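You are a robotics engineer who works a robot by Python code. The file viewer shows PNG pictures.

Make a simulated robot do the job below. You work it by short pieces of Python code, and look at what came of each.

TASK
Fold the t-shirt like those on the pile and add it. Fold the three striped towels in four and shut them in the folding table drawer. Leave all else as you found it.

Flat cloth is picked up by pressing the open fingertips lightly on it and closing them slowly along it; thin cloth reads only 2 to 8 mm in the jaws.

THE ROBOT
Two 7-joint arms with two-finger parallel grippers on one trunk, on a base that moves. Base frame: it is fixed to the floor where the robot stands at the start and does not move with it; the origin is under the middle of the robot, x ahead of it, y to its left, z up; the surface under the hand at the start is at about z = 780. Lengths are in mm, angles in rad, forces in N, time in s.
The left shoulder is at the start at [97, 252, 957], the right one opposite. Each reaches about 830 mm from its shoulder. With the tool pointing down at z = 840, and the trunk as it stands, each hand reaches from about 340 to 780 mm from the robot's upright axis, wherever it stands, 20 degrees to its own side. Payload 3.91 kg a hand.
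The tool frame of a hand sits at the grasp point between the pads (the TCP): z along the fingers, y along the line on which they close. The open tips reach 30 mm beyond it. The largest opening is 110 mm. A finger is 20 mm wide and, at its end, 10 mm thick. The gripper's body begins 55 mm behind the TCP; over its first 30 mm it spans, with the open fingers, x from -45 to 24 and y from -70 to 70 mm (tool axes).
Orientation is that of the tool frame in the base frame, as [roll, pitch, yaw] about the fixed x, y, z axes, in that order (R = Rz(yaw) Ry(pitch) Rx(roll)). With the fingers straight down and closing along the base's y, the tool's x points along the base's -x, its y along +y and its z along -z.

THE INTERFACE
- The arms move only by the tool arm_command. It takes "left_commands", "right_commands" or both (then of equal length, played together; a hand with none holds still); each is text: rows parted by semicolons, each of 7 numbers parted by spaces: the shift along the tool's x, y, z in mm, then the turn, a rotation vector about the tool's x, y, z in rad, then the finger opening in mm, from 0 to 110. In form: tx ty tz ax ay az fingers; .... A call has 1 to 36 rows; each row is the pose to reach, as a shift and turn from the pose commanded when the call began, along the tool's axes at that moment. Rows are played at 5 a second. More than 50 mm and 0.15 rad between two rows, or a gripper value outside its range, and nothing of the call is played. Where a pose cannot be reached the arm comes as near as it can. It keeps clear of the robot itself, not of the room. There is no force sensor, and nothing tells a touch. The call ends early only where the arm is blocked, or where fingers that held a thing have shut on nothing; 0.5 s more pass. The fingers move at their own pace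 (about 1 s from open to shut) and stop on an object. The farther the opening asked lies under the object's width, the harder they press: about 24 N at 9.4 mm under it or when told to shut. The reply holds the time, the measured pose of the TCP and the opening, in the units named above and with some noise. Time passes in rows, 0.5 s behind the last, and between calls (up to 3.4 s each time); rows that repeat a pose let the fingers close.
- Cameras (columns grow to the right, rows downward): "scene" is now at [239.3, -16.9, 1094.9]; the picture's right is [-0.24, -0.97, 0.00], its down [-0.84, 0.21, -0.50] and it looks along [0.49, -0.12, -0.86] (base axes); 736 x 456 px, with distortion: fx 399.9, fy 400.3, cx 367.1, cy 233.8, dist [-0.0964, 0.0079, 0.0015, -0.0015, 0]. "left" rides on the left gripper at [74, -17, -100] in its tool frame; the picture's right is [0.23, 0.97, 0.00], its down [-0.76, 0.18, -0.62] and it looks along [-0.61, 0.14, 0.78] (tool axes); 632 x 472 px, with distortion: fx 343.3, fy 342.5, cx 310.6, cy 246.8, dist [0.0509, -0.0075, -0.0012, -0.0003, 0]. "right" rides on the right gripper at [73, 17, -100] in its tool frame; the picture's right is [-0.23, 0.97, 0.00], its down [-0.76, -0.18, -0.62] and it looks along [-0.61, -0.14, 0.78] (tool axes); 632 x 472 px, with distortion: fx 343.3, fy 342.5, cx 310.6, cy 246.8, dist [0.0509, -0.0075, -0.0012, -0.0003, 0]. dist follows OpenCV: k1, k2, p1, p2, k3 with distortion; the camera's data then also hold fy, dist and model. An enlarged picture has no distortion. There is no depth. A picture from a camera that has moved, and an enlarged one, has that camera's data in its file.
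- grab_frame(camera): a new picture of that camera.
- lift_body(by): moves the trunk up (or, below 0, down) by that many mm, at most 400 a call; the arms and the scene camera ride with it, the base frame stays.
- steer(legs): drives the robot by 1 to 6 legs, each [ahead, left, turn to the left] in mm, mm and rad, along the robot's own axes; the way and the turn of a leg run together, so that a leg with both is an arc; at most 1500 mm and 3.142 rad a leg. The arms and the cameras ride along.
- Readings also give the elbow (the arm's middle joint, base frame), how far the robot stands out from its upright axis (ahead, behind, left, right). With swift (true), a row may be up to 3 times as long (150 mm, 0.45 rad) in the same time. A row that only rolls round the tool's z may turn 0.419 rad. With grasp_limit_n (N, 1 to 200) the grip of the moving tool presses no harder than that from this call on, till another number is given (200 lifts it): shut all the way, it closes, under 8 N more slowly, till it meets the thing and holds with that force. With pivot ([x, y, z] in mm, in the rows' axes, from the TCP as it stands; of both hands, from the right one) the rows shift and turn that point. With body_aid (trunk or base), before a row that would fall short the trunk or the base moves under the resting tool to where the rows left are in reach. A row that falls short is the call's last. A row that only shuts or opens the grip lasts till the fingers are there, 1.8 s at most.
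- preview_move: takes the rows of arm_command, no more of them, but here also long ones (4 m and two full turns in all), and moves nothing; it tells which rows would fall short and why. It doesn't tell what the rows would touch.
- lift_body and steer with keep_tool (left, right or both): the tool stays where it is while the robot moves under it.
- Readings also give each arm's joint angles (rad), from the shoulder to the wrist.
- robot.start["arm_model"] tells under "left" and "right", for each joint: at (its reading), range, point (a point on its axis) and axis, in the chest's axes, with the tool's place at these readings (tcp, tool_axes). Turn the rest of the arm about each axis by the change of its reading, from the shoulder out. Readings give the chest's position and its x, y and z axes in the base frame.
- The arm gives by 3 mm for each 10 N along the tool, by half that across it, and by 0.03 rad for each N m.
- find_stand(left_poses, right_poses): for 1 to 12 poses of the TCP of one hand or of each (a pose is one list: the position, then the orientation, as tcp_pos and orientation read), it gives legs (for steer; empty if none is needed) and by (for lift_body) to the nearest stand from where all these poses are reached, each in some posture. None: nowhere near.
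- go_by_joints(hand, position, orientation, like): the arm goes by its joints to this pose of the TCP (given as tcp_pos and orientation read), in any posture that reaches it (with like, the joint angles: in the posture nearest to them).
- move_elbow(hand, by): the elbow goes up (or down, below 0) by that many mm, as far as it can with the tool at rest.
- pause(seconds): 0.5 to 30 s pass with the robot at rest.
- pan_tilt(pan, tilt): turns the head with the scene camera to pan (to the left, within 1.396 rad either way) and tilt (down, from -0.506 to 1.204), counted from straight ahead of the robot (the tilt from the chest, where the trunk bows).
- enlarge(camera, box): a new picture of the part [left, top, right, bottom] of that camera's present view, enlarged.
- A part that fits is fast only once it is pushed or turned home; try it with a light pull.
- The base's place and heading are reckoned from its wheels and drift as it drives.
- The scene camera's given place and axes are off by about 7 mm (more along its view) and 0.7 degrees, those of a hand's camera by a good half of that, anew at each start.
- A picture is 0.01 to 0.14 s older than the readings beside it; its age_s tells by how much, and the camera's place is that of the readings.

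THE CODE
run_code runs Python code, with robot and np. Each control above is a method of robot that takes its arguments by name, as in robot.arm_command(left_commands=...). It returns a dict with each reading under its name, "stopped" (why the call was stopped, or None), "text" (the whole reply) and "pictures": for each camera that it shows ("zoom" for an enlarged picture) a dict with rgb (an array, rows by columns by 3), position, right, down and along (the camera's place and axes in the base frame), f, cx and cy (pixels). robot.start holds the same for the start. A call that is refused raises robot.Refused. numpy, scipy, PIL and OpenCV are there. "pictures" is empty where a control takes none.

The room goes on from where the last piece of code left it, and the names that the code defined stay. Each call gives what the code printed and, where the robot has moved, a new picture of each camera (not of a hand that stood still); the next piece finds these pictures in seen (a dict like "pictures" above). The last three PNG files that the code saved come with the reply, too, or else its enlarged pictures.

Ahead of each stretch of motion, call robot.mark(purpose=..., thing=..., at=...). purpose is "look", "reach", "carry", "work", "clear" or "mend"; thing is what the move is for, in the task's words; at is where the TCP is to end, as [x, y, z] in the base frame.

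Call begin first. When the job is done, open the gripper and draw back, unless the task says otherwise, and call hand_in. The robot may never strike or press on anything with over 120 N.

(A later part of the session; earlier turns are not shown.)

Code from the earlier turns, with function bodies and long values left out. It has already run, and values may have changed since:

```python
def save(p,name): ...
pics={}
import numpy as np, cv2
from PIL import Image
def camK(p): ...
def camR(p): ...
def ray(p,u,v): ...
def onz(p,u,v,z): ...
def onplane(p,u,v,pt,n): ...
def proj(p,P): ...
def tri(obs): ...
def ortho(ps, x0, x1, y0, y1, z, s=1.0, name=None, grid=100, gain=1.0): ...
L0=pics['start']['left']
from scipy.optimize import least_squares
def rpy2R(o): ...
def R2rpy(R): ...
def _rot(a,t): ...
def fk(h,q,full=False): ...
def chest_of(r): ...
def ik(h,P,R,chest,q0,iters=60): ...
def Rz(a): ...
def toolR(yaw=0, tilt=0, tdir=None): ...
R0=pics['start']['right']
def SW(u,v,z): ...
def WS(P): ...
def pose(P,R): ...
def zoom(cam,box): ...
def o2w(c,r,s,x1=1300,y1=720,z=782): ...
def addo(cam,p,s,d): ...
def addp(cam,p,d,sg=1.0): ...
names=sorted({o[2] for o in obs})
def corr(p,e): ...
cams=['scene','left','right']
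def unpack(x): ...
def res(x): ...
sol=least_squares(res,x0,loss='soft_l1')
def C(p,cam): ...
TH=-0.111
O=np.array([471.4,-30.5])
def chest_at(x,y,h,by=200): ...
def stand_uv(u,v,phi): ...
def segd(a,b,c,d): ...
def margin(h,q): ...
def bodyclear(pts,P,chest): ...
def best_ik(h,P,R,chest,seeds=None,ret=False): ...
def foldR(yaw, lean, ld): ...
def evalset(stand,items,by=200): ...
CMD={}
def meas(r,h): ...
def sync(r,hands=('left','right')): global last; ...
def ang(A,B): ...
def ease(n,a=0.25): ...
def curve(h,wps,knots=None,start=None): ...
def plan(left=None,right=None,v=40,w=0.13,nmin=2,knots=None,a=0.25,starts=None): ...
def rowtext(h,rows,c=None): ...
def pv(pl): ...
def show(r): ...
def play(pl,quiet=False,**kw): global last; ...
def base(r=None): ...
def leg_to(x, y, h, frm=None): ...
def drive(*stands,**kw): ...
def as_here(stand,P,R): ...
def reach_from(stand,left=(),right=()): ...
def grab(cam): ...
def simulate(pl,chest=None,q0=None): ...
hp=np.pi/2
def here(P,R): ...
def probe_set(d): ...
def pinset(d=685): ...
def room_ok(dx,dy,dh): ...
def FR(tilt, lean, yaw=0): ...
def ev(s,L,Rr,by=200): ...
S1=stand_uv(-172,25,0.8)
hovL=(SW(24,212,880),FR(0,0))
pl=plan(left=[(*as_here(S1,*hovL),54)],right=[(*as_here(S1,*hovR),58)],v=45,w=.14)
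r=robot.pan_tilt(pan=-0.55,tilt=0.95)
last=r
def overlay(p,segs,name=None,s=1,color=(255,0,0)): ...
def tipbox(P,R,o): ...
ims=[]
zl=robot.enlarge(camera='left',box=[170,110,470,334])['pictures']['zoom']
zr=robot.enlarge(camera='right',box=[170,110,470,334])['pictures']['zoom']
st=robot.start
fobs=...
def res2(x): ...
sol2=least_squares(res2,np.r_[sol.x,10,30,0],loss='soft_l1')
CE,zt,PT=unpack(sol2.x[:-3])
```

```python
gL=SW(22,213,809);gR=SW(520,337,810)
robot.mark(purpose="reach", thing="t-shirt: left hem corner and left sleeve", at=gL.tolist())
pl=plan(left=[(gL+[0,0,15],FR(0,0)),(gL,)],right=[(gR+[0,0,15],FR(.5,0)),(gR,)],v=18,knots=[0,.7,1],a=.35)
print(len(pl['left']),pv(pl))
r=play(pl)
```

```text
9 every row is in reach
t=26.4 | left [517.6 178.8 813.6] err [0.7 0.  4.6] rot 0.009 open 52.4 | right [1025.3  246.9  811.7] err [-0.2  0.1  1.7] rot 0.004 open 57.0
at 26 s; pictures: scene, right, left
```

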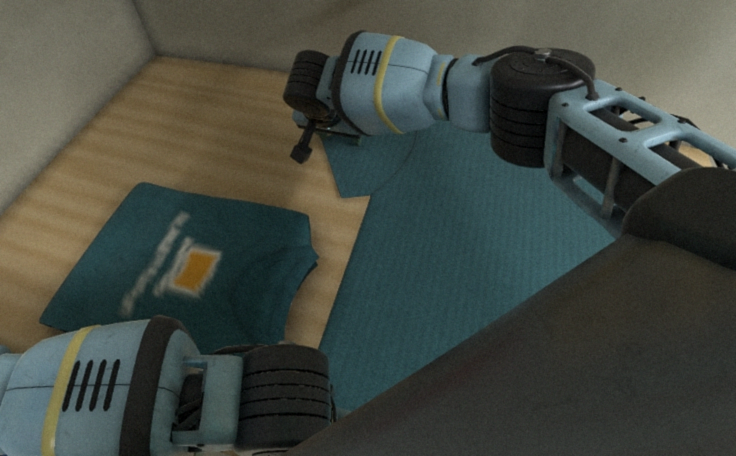

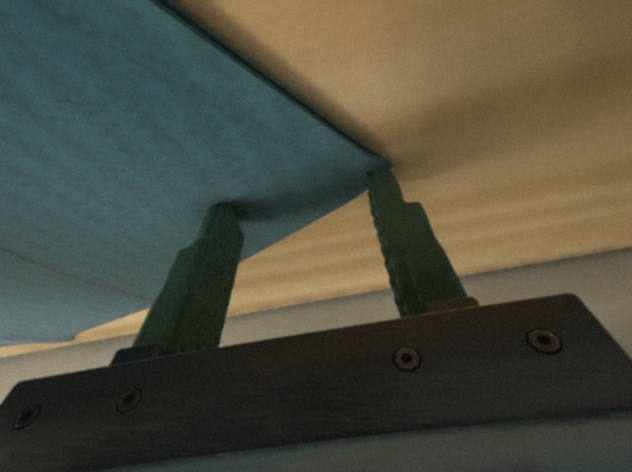

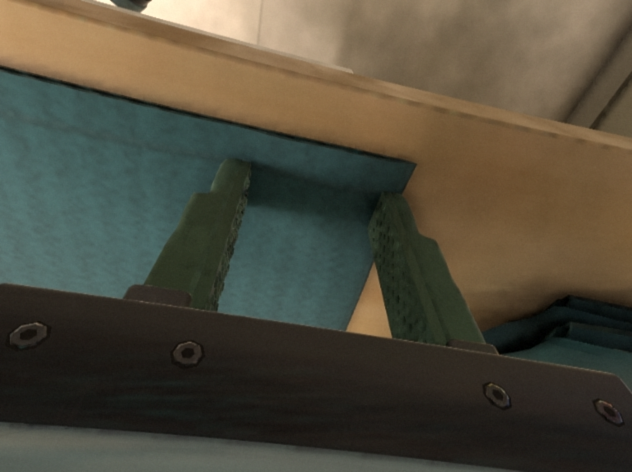

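```python
VH=np.array([-np.sin(TH),np.cos(TH),0]);UH=np.array([np.cos(TH),np.sin(TH),0])
def closing(h,shift,n=8,dz=0,hold=1):
    P,R,o=CMD[h];rows=[]
    for i in range(1,n+1):
        rows.append([P+np.array(shift)*i/n+[0,0,dz*min(1,i/2)],R,o*(1-i/n)])
    return rows+[rows[-1]]*hold
robot.mark(purpose="work", thing="t-shirt: pinch the left side", at=(CMD['left'][0]-VH*24).tolist())
r=play(dict(left=closing('left',-VH*23,dz=1.5),right=closing('right',-VH*25,dz=-1)))
```

```text
t=28.4 | left [515.1 156.8 813.8] err [0.8 0.9 3.3] rot 0.005 open 4.1 | right [1022.4  223.3  811.3] err [-0.4  1.3  2.3] rot 0.003 open 3.4
at 28 s; pictures: scene, right, left
```

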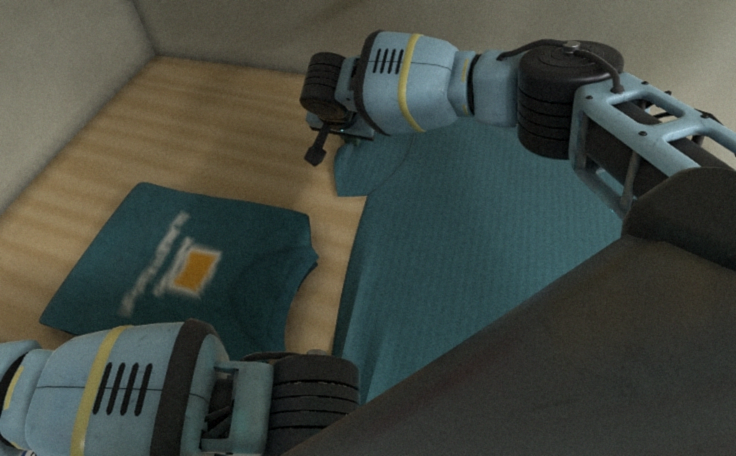

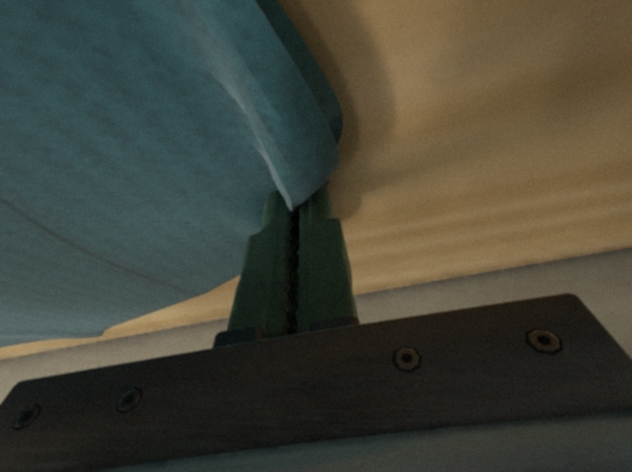

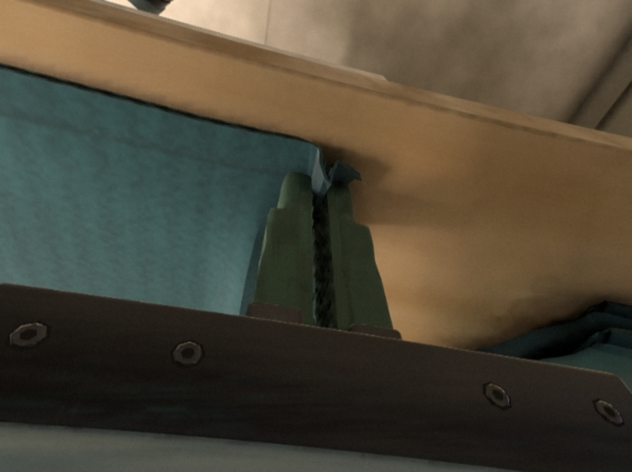

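```python
def tcp_from_tip(u,v,z,R): return SW(u,v,z)-R[:,2]*30
RL=FR(0,.15);RR=FR(.6,.15)
aL=tcp_from_tip(24,138,830,RL);aR=tcp_from_tip(530,150,925,RR)
robot.mark(purpose="work", thing="t-shirt: fold the left side in", at=aL.tolist())
pl=plan(left=[(SW(22,178,836),FR(0,.03)),(aL,RL)],right=[(SW(518,275,880),FR(.53,.03)),(aR,RR)],v=24,knots=[0,.42,1])
print(len(pl['left']),pv(pl))
r=play(pl)
```

```text
15 every row is in reach
t=31.9 | left [510.3  99.7 859.5] err [ 0.3  0.2 -0.2] rot 0.005 open 3.7 | right [997.7  58.4 949.3] err [ 0.2  0.3 -0.2] rot 0.001 open 3.4
at 32 s; pictures: scene, right, left
```

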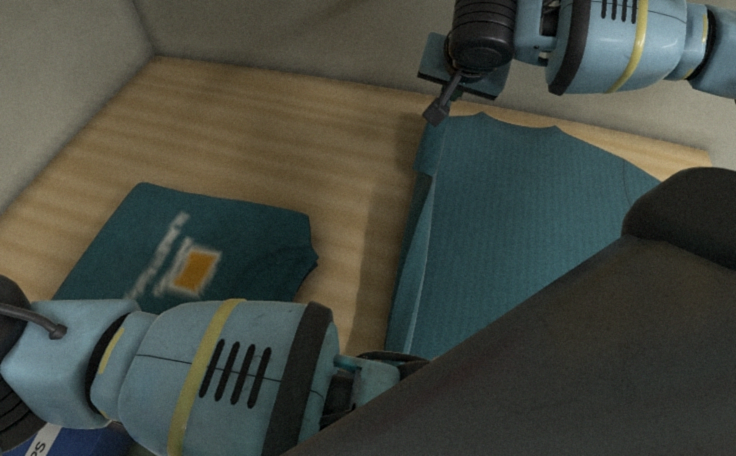

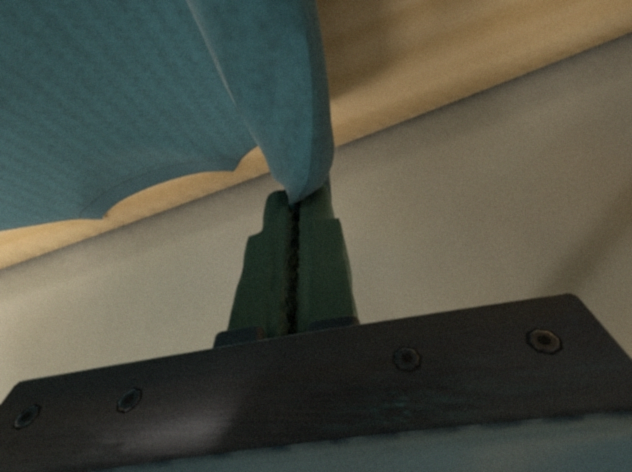

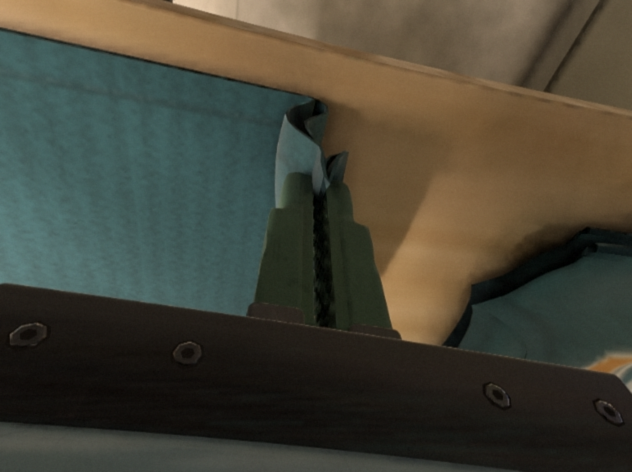

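```python
S2=stand_uv(-175,-145,0.8)
b=base()
for f in (0,.5,1):
    s=b+(np.array(S2)-b)*f
    sim=simulate({h:[CMD[h]] for h in CMD},chest_at(*s))
    print(f,[(h,round(sim[h][0][1],1),round(float(margin(h,sim[h][0][0]).min()),2)) for h in sim])
keep={h:list(CMD[h]) for h in CMD}
r=drive(S2,keep_tool='both')
for h in CMD: print(h,CMD[h][0]-keep[h][0],r[h+'_opening'])
```

```text
0 [('left', np.float64(0.0), 0.2), ('right', np.float64(0.0), 0.6)]
0.5 [('left', np.float64(0.3), 0.36), ('right', np.float64(0.0), 0.61)]
1 [('left', np.float64(0.1), 0.35), ('right', np.float64(0.0), 0.64)]
base [282.4, -152.8, 0.692] wanted [281.415, -155.223, 0.689] None []
left [3.5 4.1 0. ] 3.7
right [ 3.6  3.  -0.4] 3.4
at 37 s; pictures: scene, right, left
```

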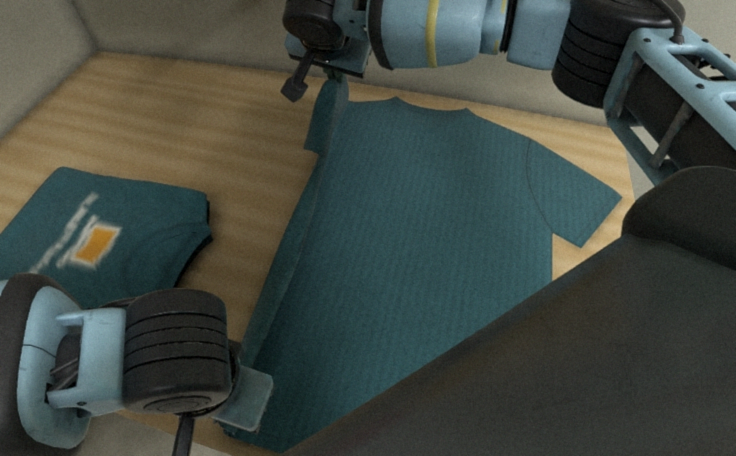

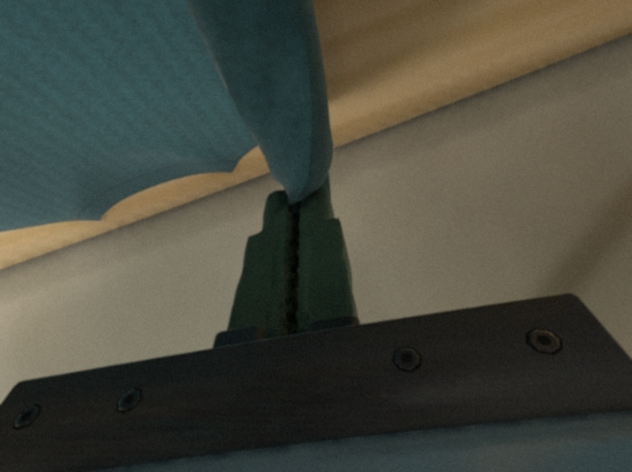

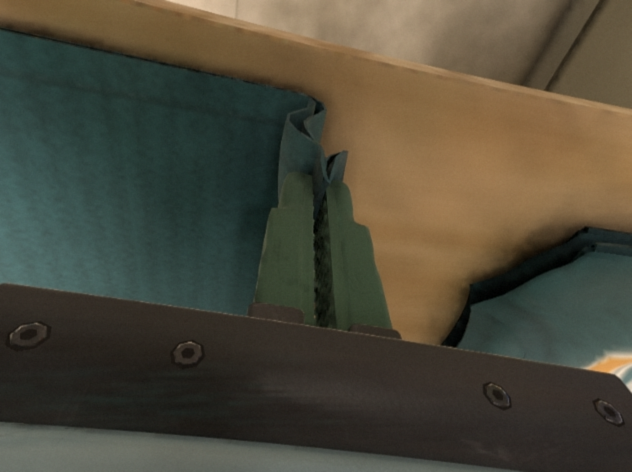

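```python
GP=np.array([[x,y,z] for x in(-45,24) for y in(-70,70) for z in(-55,-85)])
def lowest(h,P,R):
    cam=P+R@np.array([74,-17 if h=='left' else 17,-100])
    return round(float((P+GP@R.T)[:,2].min())),round(float(cam[2]-25))
RL=FR(0,.7);RR=FR(.4,.65)
eL=tcp_from_tip(24,90,798,RL);eR=tcp_from_tip(530,-30,802,RR)
print(lowest('left',eL,RL),lowest('right',eR,RR))
mL=FR(0,.45);mR=FR(.55,.42)
pl=plan(left=[(tcp_from_tip(24,106,820,mL),mL),(eL,RL)],right=[(tcp_from_tip(530,30,885,mR),mR),(eR,RR)],v=24,knots=[0,.55,1])
print(len(pl['left']),pv(pl))
sim=simulate(pl);print([(h,[round(float(x),2) for x in margin(h,sim[h][-1][0])]) for h in sim])
```

```text
(818, 861) (815, 860)
14 every row is in reach
[('left', [1.16, 0.19, 0.49, 0.55, 1.72, 0.07, 1.51]), ('right', [1.43, 1.28, 0.98, 0.76, 2.07, 1.52, 1.14])]
at 37 s; pictures: scene
```

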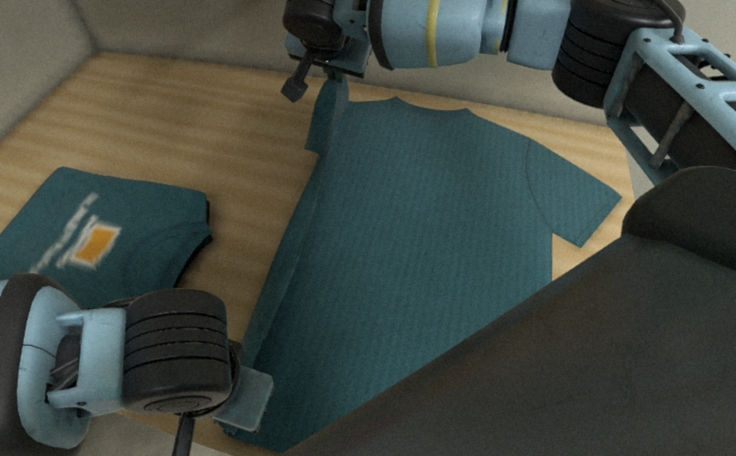

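```python
robot.mark(purpose="work", thing="t-shirt: fold the left side in", at=eL.tolist())
r=play(pl)
def sortho(ps,u0,u1,v0,v1,z,s=1.0,name='o.png',gain=1.3,grid=50):
    # top view in shirt/table coordinates
    if isinstance(ps,dict): ps=[ps]
    qs=[]
    for p in ps:
        q=dict(p);T=Rz(-TH);q['position']=T@(np.array(p['position'])-[O[0],O[1],0])
        for k in('right','down','along'): q[k]=T@np.array(p[k])
        qs.append(q)
    return ortho(qs,u0,u1,v0,v1,z,s,name,grid,gain)
sortho([grab('scene')],-50,760,-420,420,785,1.0)
```

```text
t=40.7 | left [503.5  36.4 821.4] err [ 0.4 -0.7  0.5] rot 0.005 open 3.7 | right [ 981.8 -134.7  823.9] err [ 0.4 -0.3 -0.1] rot 0.005 open 3.4
at 41 s; pictures: scene, right, left, o.png
```

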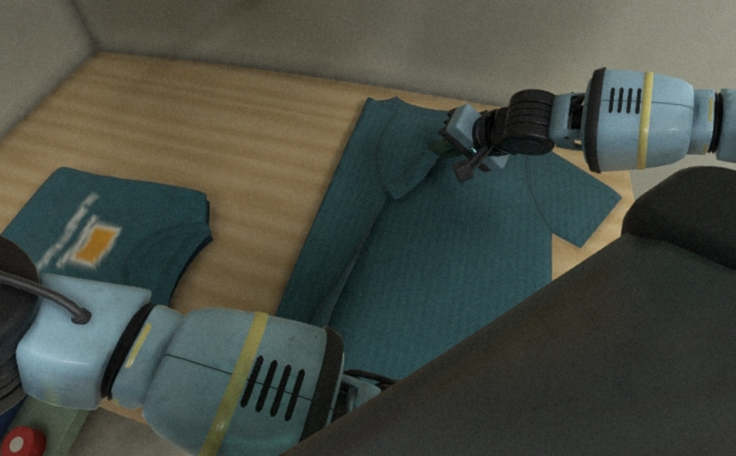

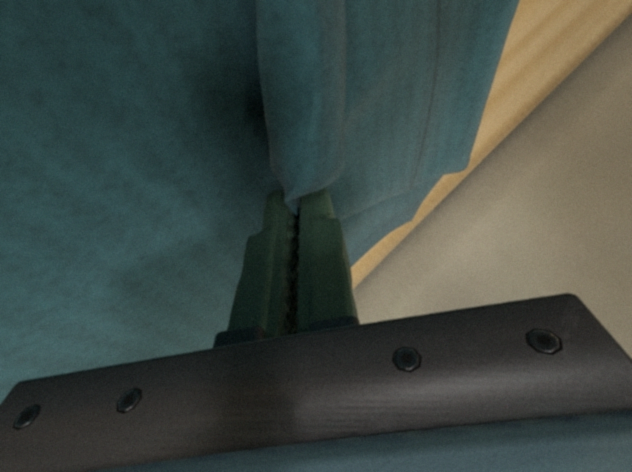

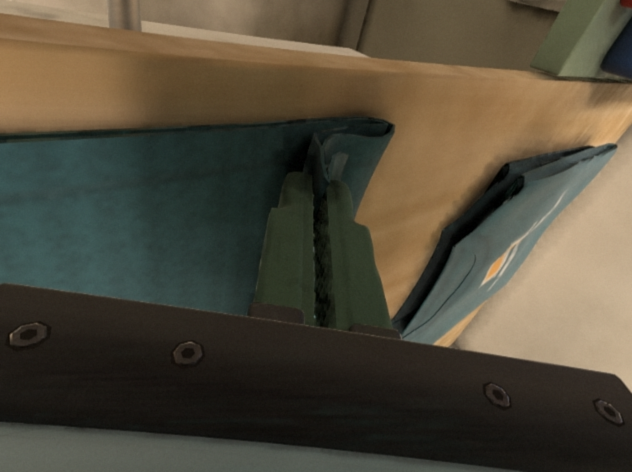

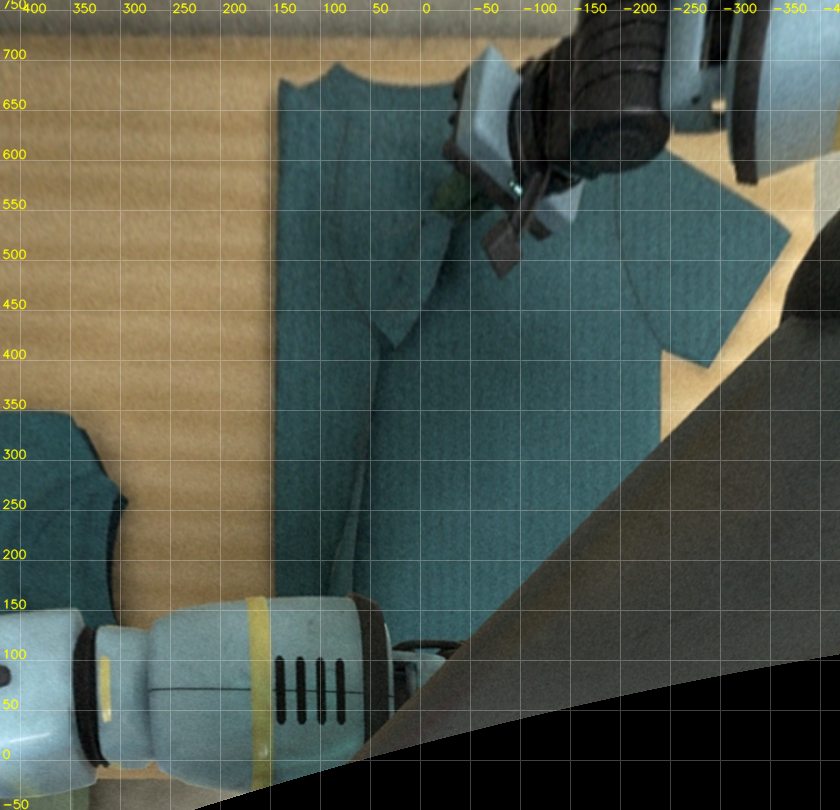

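```python
def release_rows(h,away,o=34,n_up=None):
    P,R,_=CMD[h];y=R[:,1]*np.sign(R[2,1]) if abs(R[2,1])>.05 else np.zeros(3)
    P1=P+y*o/2*.8
    return [[P+y*o/4*.8,R,o/2],[P1,R,o]]
robot.mark(purpose="clear", thing="t-shirt", at=SW(24,-10,880).tolist())
a={h:release_rows(h,-VH) for h in('left','right')}
b=plan(left=[(a['left'][-1][0]-VH*45+[0,0,6],FR(0,.62),36),(SW(24,-25,880),FR(0,.3),50)],right=[(a['right'][-1][0]-VH*55+[0,0,6],FR(.4,.6),36),(SW(505,-175,890),FR(.3,.3),54)],v=22,starts={h:a[h][-1] for h in a},knots=[0,.45,1])
pl={h:a[h]+b[h] for h in a};print(len(pl['left']),pv(pl))
```

```text
13 every row is in reach
at 41 s; pictures: scene
```

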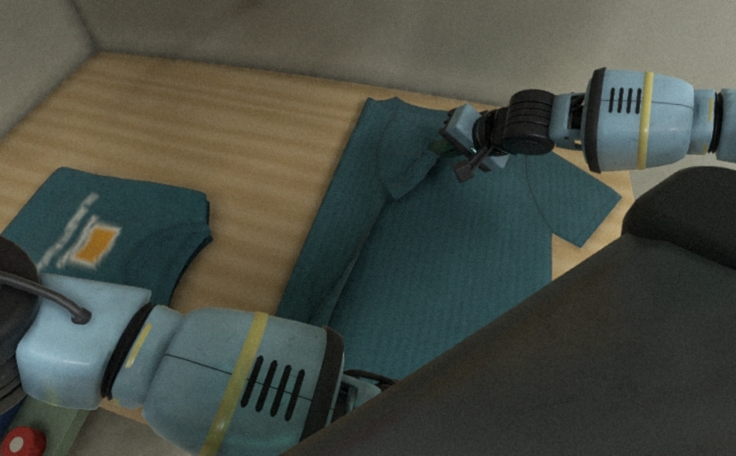

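```python
r=play(pl)
```

```text
t=43.9 | left [492.3 -58.5 879.8] err [-0.2 -0.5 -0.2] rot 0.003 open 48.6 | right [ 953.5 -260.7  890.8] err [-0.4 -0.3  0.8] rot 0.005 open 52.5
at 44 s; pictures: scene, right, left
```

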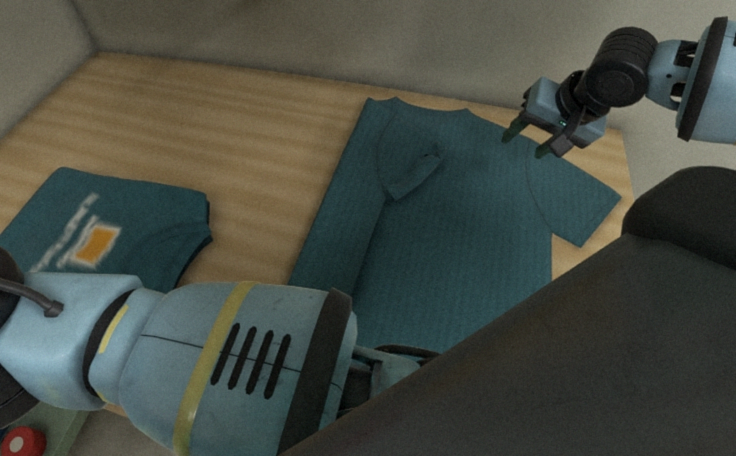

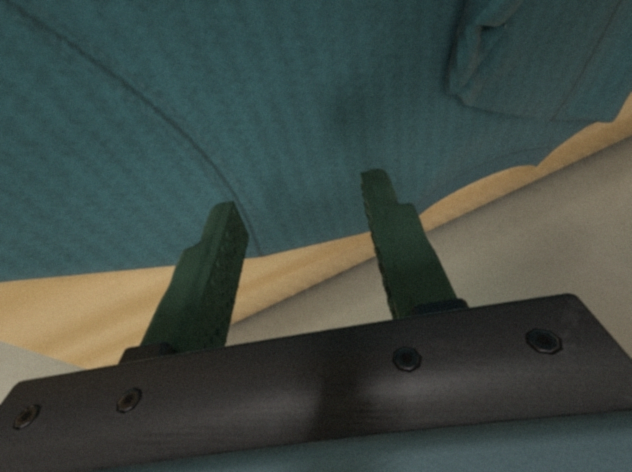

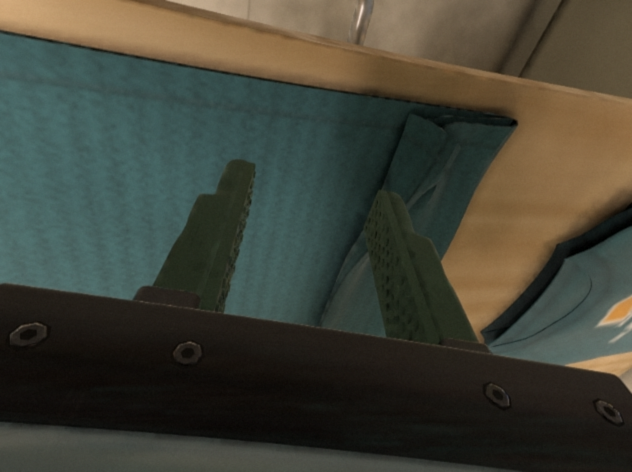

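```python
z1=zoom('left',[310,80,560,330]);z2=zoom('scene',[320,90,490,240]);z3=zoom('right',[420,0,632,160])
def br(p,g=1.8): return np.clip(p['rgb'].astype(float)*g,0,255).astype(np.uint8)
for i,z in enumerate((z1,z2,z3)): Image.fromarray(br(z)).save('z%d.png'%i)
```

```text
at 44 s; pictures: z0.png, z1.png, z2.png
```

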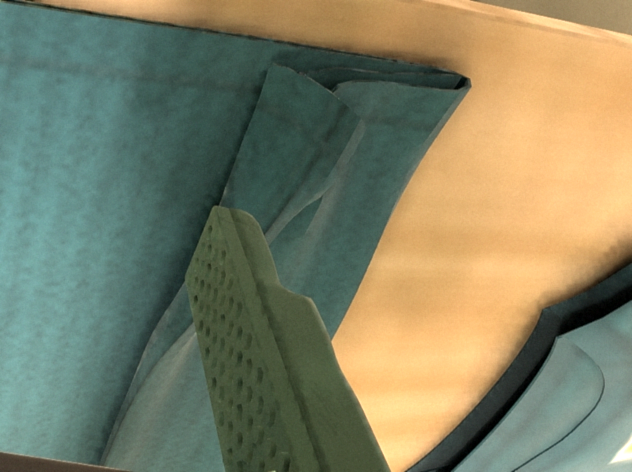

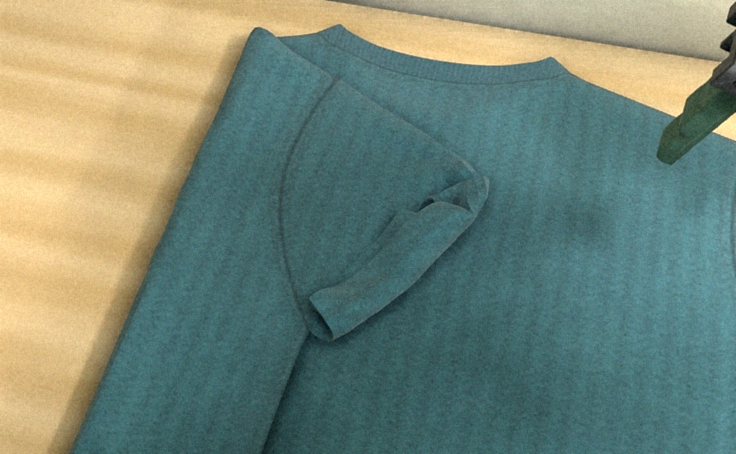

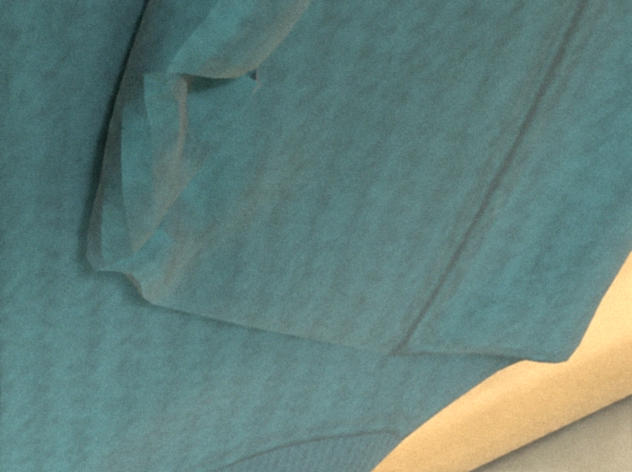

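```python
def shift_all(stand,wps): return [(*as_here(stand,w[0],w[1]),*w[2:]) for w in wps]
dv=6
for ph,vr,ur in((.8,-255,-165),(.8,-235,-165),(.9,-280,-170),(.7,-220,-160)):
    S3=stand_uv(ur,vr+dv,ph)
    RLe=FR(0,-.4);RRe=FR(.6,-.25)
    L=[(SW(20,-228+dv,875),FR(0,0),32),(SW(20,-228+dv,811),FR(0,0)),(SW(20,-212+dv,811),FR(0,0)),(SW(20,-140+dv,872),FR(0,-.15)),(tcp_from_tip(22,-66+dv,798,RLe),RLe)]
    Rr=[(SW(510,-352+dv,875),FR(.3,0),32),(SW(522,-352+dv,810),FR(.3,0)),(SW(522,-336+dv,810),FR(.3,0)),(SW(512,-140+dv,965),FR(.55,-.1)),(tcp_from_tip(530,57+dv,804,RRe),RRe)]
    pl=plan(left=shift_all(S3,L),right=shift_all(S3,Rr),v=45,knots=[0,.2,.3,.35,.65,1])
    print(ph,vr,len(pl['left']),pv(pl))
    print('   ',ev(S3,L[1][:2],Rr[1][:2]),'|',ev(S3,L[3][:2],Rr[3][:2]),'|',ev(S3,L[4][:2],Rr[4][:2]))
```

```text
0.8 -255 29 left hand would fall short: row 4, 5, 6, 7, 8, 9, 10 (row 4: the arm would meet the robot's body; short by 13.0 mm and 0.035 rad; another posture of the arm reaches the last pose; with body_aid the robot looks for a place from which the rows are in reach)
    -0.10  0.69 222 |  0.23  0.47 293 |  0.38  0.37 331
0.8 -235 29 left hand would fall short: row 3, 4, 5, 6, 7, 8, 9, 10, 11 (row 3: the arm would meet the robot's body; short by 3.0 mm and 0.017 rad; another posture of the arm reaches the last pose; with body_aid the robot looks for a place from which the rows are in reach)
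    -0.19  0.69 208 |  0.14  0.47 274 |  0.38  0.54 348
0.9 -280 29 left hand would fall short: row 5, 6, 7, 8 (row 5: the arm would meet the robot's body; short by 16.0 mm and 0.052 rad; another posture of the arm reaches the last pose; with body_aid the robot looks for a place from which the rows are in reach)
    -0.04  0.66 225 |  0.34  0.45 296 |  0.51  0.39 313
0.7 -220 29 left hand would fall short: row 3, 4, 5, 6, 7, 8, 9, 10, 11, 12, 13, 14 (row 3: the arm would meet the robot's body; short by 5.0 mm and 0.017 rad; another posture of the arm reaches the last pose; with body_aid the robot looks for a place from which the rows are in reach)
    -0.20  0.72 211 |  0.08  0.49 279 |  0.28  0.43 333
at 44 s; pictures: scene
```

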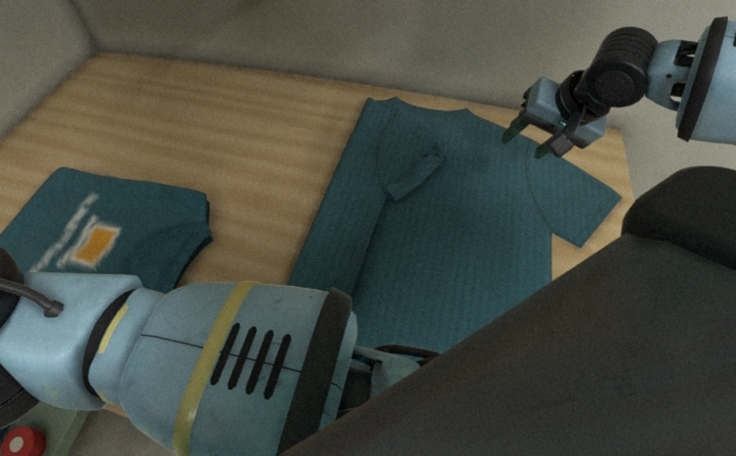

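```python
for ph,vr,ur,tl in((.8,-300,-165,0),(.8,-270,-165,-.25),(.9,-310,-165,0),(.9,-285,-165,-.25),(.8,-285,-160,-.2)):
    S3=stand_uv(ur,vr+dv,ph)
    RLe=FR(tl,-.4);RRe=FR(.6,-.15)
    L=[(SW(22,-228+dv,875),FR(tl,0),32),(SW(22,-228+dv,811),FR(tl,0)),(SW(22,-212+dv,811),FR(tl,0)),(SW(22,-140+dv,872),FR(tl,-.15)),(tcp_from_tip(22,-66+dv,798,RLe),RLe)]
    Rr=[(SW(510,-352+dv,875),FR(.3,0),32),(SW(522,-352+dv,810),FR(.3,0)),(SW(522,-336+dv,810),FR(.3,0)),(SW(512,-140+dv,965),FR(.55,-.1)),(tcp_from_tip(530,57+dv,804,RRe),RRe)]
    pl=plan(left=shift_all(S3,L),right=shift_all(S3,Rr),v=45,knots=[0,.2,.3,.35,.65,1])
    print(ph,vr,tl,len(pl['left']),pv(pl))
    print('   ',ev(S3,L[1][:2],Rr[1][:2]),'|',ev(S3,L[3][:2],Rr[3][:2]),'|',ev(S3,L[4][:2],Rr[4][:2]))
```

```text
0.8 -300 0 29 right hand would fall short: row 29 (row 29: the arm is stretched; short by 4.0 mm and 0.0 rad; the last pose is in reach with the trunk moved by -150.0 mm; with body_aid the robot looks for a place from which the rows are in reach)
     0.10  0.72 256 |  0.30  0.48 335 |  0.42 -0.11 287
0.8 -270 -0.25 29 left hand would fall short: row 6, 7, 8 (row 6: the arm would meet the robot's body; short by 15.0 mm and 0.087 rad; another posture of the arm reaches the last pose; with body_aid the robot looks for a place from which the rows are in reach)
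     0.15  0.70 234 |  0.40  0.47 306 |  0.60  0.40 289
0.9 -310 0 29 every row is in reach
     0.09  0.66 248 |  0.37  0.45 325 |  0.52  0.31 338
0.9 -285 -0.25 29 left hand would fall short: row 6, 7 (row 6: the arm would meet the robot's body; short by 9.0 mm and 0.052 rad; another posture of the arm reaches the last pose; with body_aid the robot looks for a place from which the rows are in reach)
     0.12  0.65 228 |  0.35  0.44 298 |  0.62  0.54 303
0.8 -285 -0.2 29 left hand would fall short: row 7 (row 7: the arm would meet the robot's body; short by 9.0 mm and 0.052 rad; another posture of the arm reaches the last pose; with body_aid the robot looks for a place from which the rows are in reach)
     0.18  0.69 244 |  0.42  0.47 320 |  0.55  0.28 293
at 44 s; pictures: scene
```

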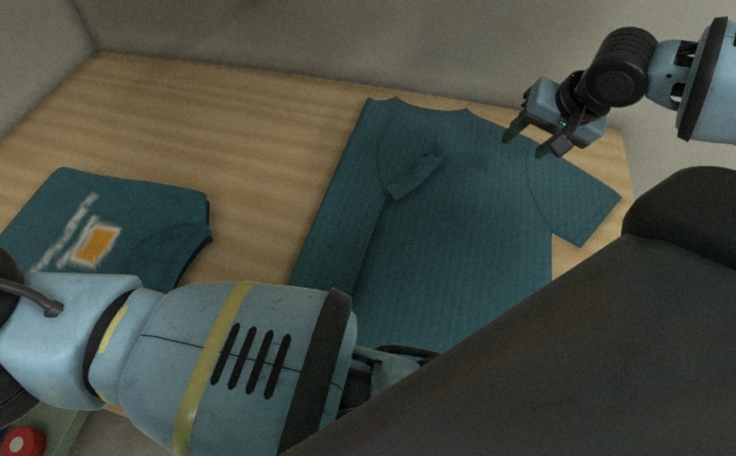

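```python
S3=stand_uv(-163,-322+dv,.92)
robot.mark(purpose="reach", thing="t-shirt: right hem corner and right sleeve", at=SW(20,-228+dv,860).tolist())
r=drive(S3)
pl=plan(left=[(SW(18,-228+dv,858),FR(0,0),32)],right=[(SW(508,-352+dv,858),FR(.25,0),34)],v=25,w=.1)
print(len(pl['left']),pv(pl))
r=play(pl)
```

```text
base [272.7, -325.8, 0.81] wanted [274.399, -326.499, 0.809] None []
5 every row is in reach
t=47.7 | left [ 464.6 -253.   858.4] err [-0.1  0.1  0.4] rot 0.004 open 31.3 | right [ 938.2 -430.5  858.6] err [0.3 0.1 0.6] rot 0.002 open 33.7
at 48 s; pictures: scene, right, left
```

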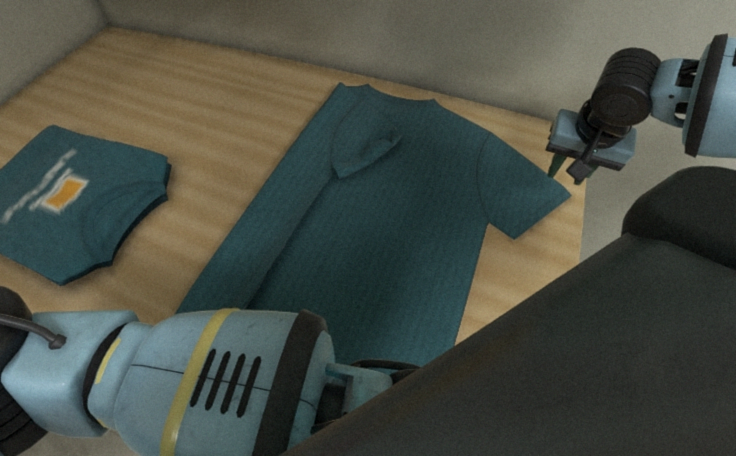

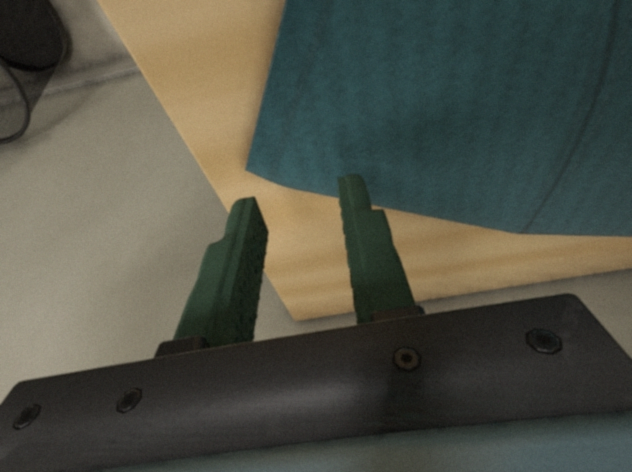

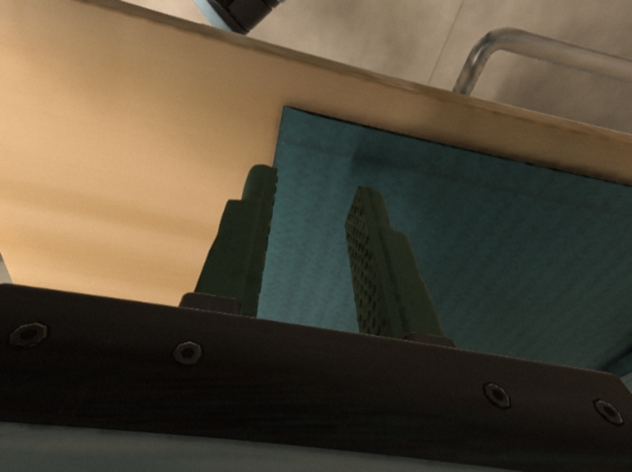

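```python
def m(cam,uv,z=782,p=None): return WS(onz(C(p or seen[cam],cam),*uv,z))
print('hemR',m('left',(284,106)),m('left',(255,316)),m('left',(631,186)))
print('tipR',m('right',(246,168),781),m('right',(287,0),781),m('right',(524,233),781),'table',m('right',(296,320),779),m('right',(98,0),779))
print('scene tip',m('scene',(571,195)),'pit',m('scene',(488,224)),'col',m('scene',(435,99)),m('scene',(368,84)),'crease',m('scene',(340,83)),m('scene',(177,311)))
```

```text
hemR [  -1.1 -239.9] [ 151.2 -232.9] [ -1.4 -49.4]
tipR [ 527.2 -377.2] [ 458.4 -334.1] [ 639.3 -206.5] table [ 726.7 -401. ] [ 443.8 -400.4]
scene tip [ 527.5 -373.9] pit [ 408.4 -244.3] col [701.1 -73.3] [699.5  81. ] crease [681.  141.2] [ 91.  146.1]
at 48 s; pictures: none, as the robot has not moved
```

```python
gL=SW(17,-217.5,810.5);gR=SW(524,-346,809.5)
robot.mark(purpose="reach", thing="t-shirt: right hem corner and right sleeve", at=gL.tolist())
pl=plan(left=[(gL+[0,0,12],),(gL,)],right=[(gR+[0,0,12],),(gR,)],v=16,knots=[0,.65,1],a=.35)
print(len(pl['left']),pv(pl))
r=play(pl)
```

```text
6 every row is in reach
t=49.3 | left [ 463.7 -248.8  813.6] err [-0.5 -0.3  3.1] rot 0.007 open 31.5 | right [ 953.4 -432.1  813.2] err [-0.4  0.3  3.7] rot 0.003 open 33.7
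at 49 s; pictures: scene, right, left
```

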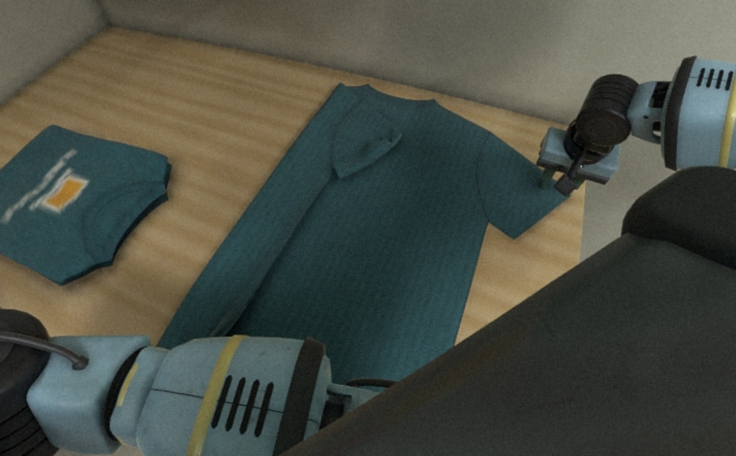

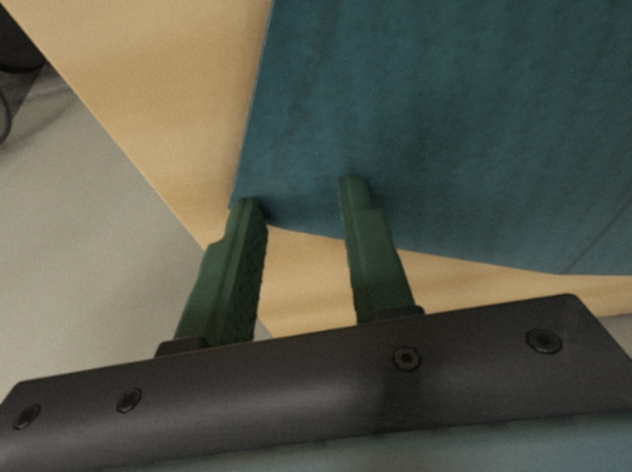

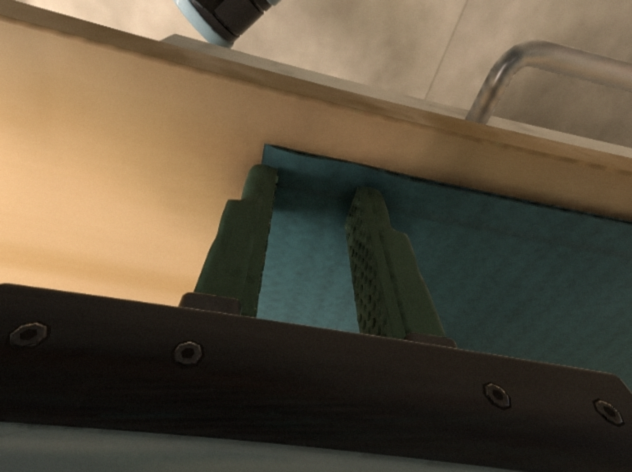

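```python
robot.mark(purpose="work", thing="t-shirt: pinch the right side", at=(CMD['left'][0]+VH*13).tolist())
r=play(dict(left=closing('left',VH*13,n=5),right=closing('right',VH*14,n=5)))
```

```text
t=50.7 | left [ 465.3 -237.2  813.8] err [-0.3 -1.6  3.3] rot 0.006 open 2.6 | right [ 954.8 -418.8  813.1] err [-0.6 -0.3  3.6] rot 0.005 open 2.0
at 51 s; pictures: scene, right, left
```

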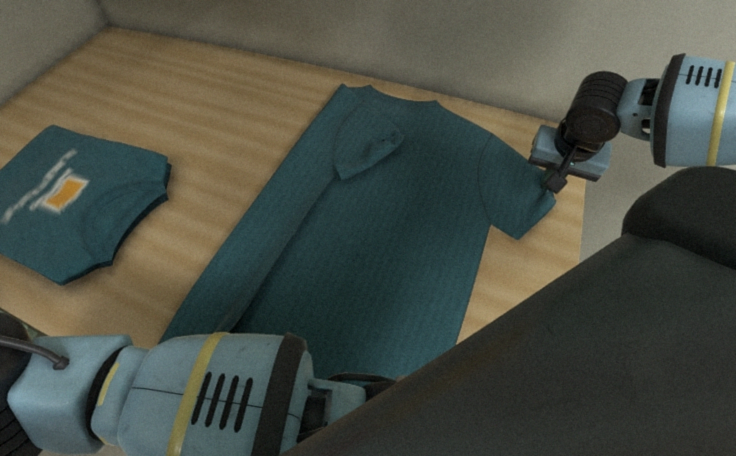

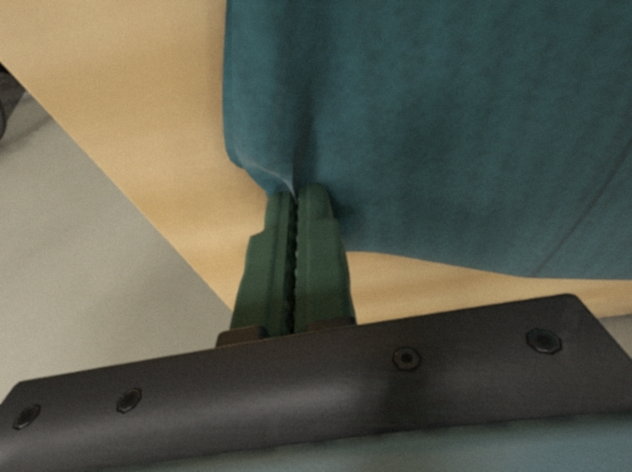

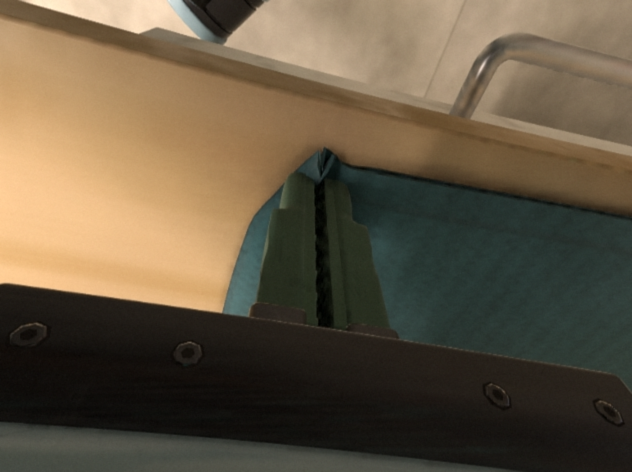

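```python
def arc_wps(tip0,tip1,hgt,Rf,n=6):
    W=[]
    for i in range(1,n+1):
        t=i/n;a=np.pi*t;s=(1-np.cos(a))/2*.7+t*.3
        tip=tip0+(tip1-tip0)*s+np.array([0,0,hgt*np.sin(a)]);R=Rf(t)
        W.append((tip-R[:,2]*30,R))
    return W
def tip(h): return CMD[h][0]+CMD[h][1][:,2]*30
WL=arc_wps(tip('left'),SW(18,-56,797),50,lambda t:FR(0,-.6*t**1.5))
WR=arc_wps(tip('right'),SW(531,62,806),135,lambda t:FR(.25+.37*min(1,t*1.6),-.15*t))
pl=plan(left=WL,right=WR,v=27,knots=np.linspace(0,1,7))
print(len(pl['left']),pv(pl),lowest('right',*WR[-1]),lowest('left',*WL[-1]))
```

```text
26 every row is in reach (850, 841) (828, 889)
at 51 s; pictures: scene
```

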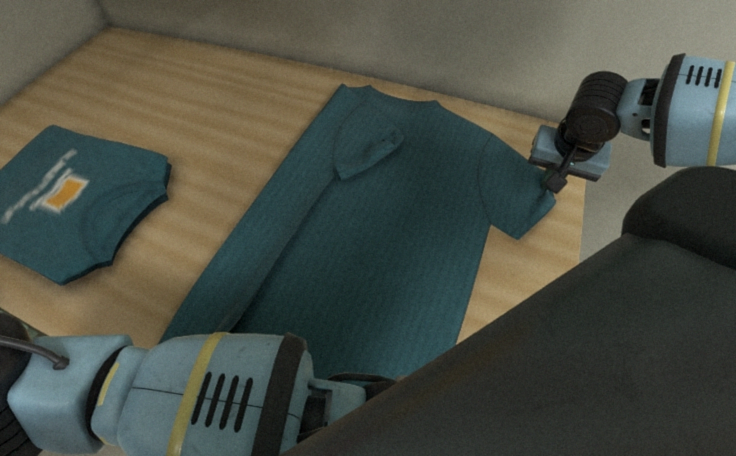

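```python
robot.mark(purpose="work", thing="t-shirt: fold the right side in", at=WL[-1][0].tolist())
r=play(pl)
sortho([grab('scene')],-50,760,-420,420,785,1.0)
```

```text
t=56.4 | left [484.6 -72.  822.1] err [-0.4 -0.7  0.3] rot 0.003 open 2.6 | right [988.8 -21.9 830.2] err [-0.3  0.2  0.1] rot 0.005 open 2.0
at 57 s; pictures: scene, right, left, o.png
```

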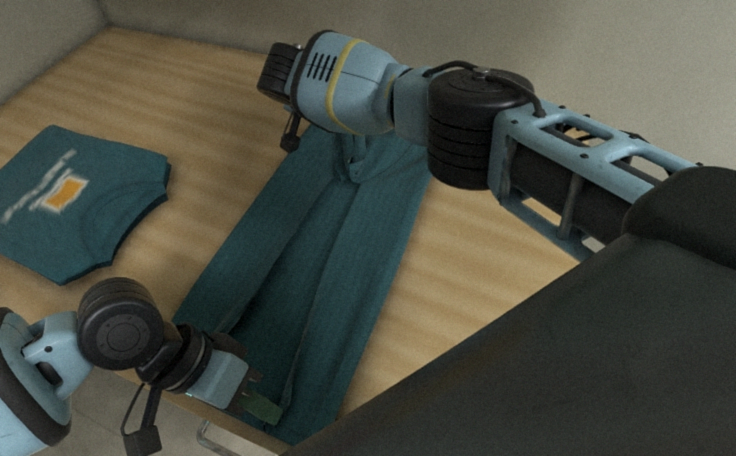

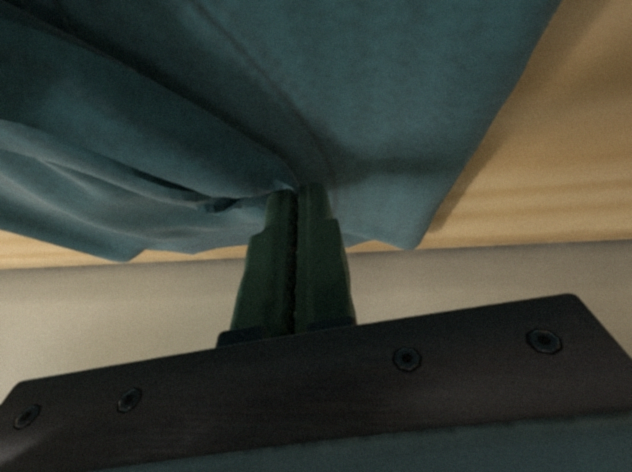

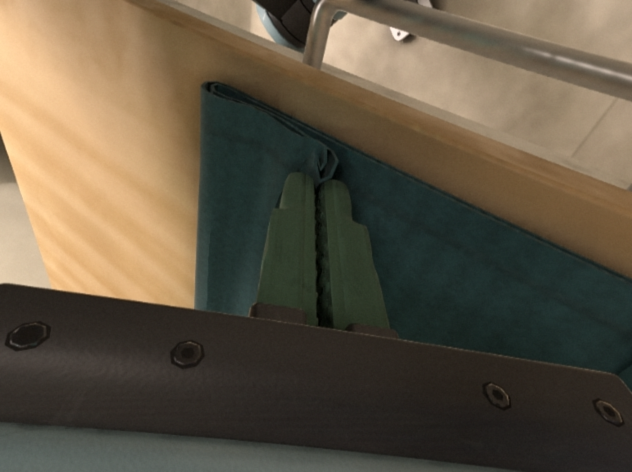

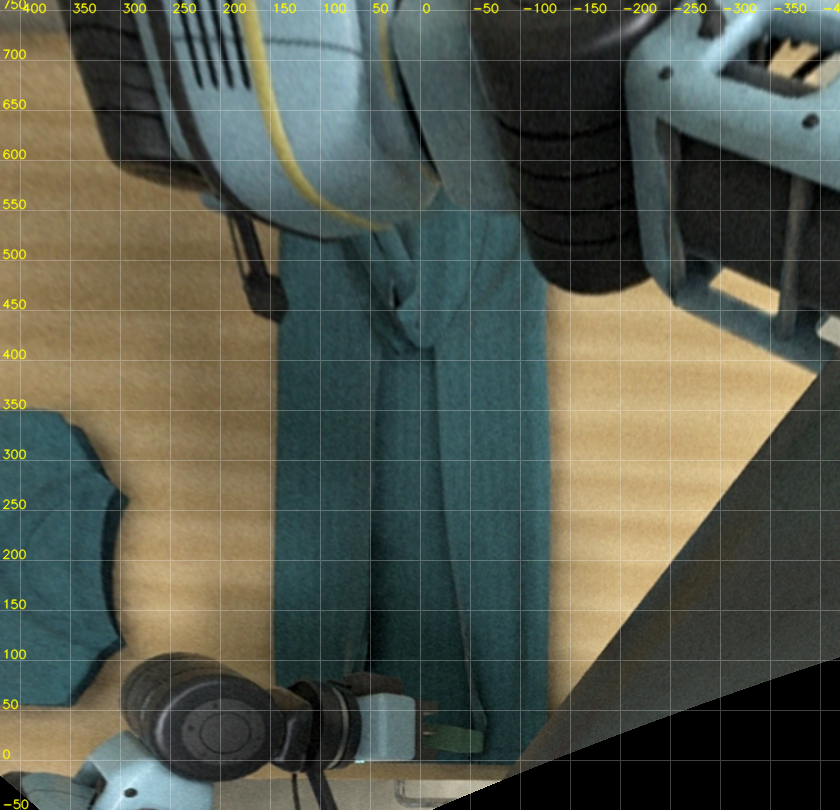

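```python
def GR(h,tilt):
    # closing along u, camera outward; tips tilted toward +u
    return toolR(TH+(-hp if h=='left' else hp),tilt,TH)
S5=stand_uv(-320,8,0)
a={h:release_rows(h,VH,26) for h in('left','right')}
hl=as_here(S5,SW(20,8+116,870),GR('left',0));hr=as_here(S5,SW(20,8-116,870),GR('right',0))
b1=plan(left=[(a['left'][-1][0]+VH*35+[0,0,12],FR(0,-.5),28),(SW(0,20,880),FR(0,-.1,-.2),34)],right=[(a['right'][-1][0]-CMD['right'][1][:,2]*30+[0,0,5],None,28),(SW(430,40,905),FR(.4,0,.3),34)],v=28,starts={h:a[h][-1] for h in a},knots=[0,.4,1],a=.0)
b2=plan(left=[(*hl,36)],right=[(SW(270,-30,905),toolR(TH+1.4,.1),36),(*hr,36)],v=40,w=.145,starts={h:b1[h][-1] for h in a},a=.1)
pl={h:a[h]+b1[h]+b2[h] for h in a};print(len(pl['left']),pv(pl))
```

```text
27 every row is in reach
at 57 s; pictures: scene
```

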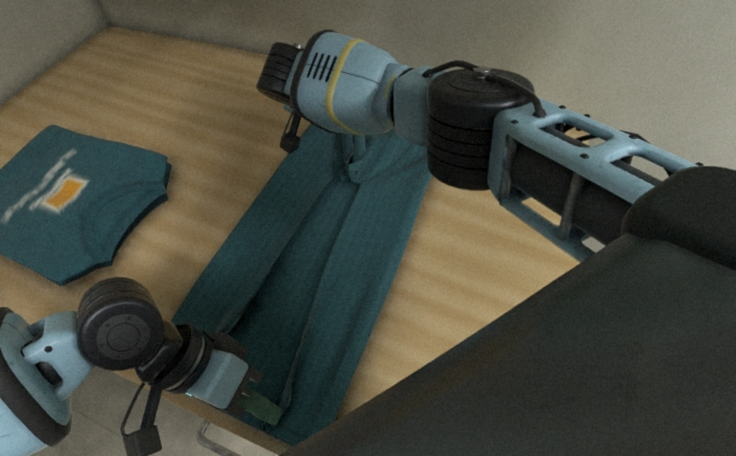

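```python
robot.mark(purpose="clear", thing="t-shirt", at=hl[0].tolist())
r=play(pl)
robot.mark(purpose="reach", thing="t-shirt: hem corners", at=SW(20,124,870).tolist())
r=drive(S5)
last=robot.pan_tilt(pan=0,tilt=0.8)
sortho([grab('scene')],-50,760,-300,700,785,1.0)
```

```text
t=62.8 | left [423.5   0.2 870.1] err [0.5 0.1 0.1] rot 0.003 open 35.4 | right [ 591.3 -159.1  870.3] err [0.3 0.7 0.3] rot 0.006 open 34.2 
base [169.8, 7.9, -0.146] wanted [154.256, 12.898, -0.111] None []
at 68 s; pictures: scene, right, left, o.png
```

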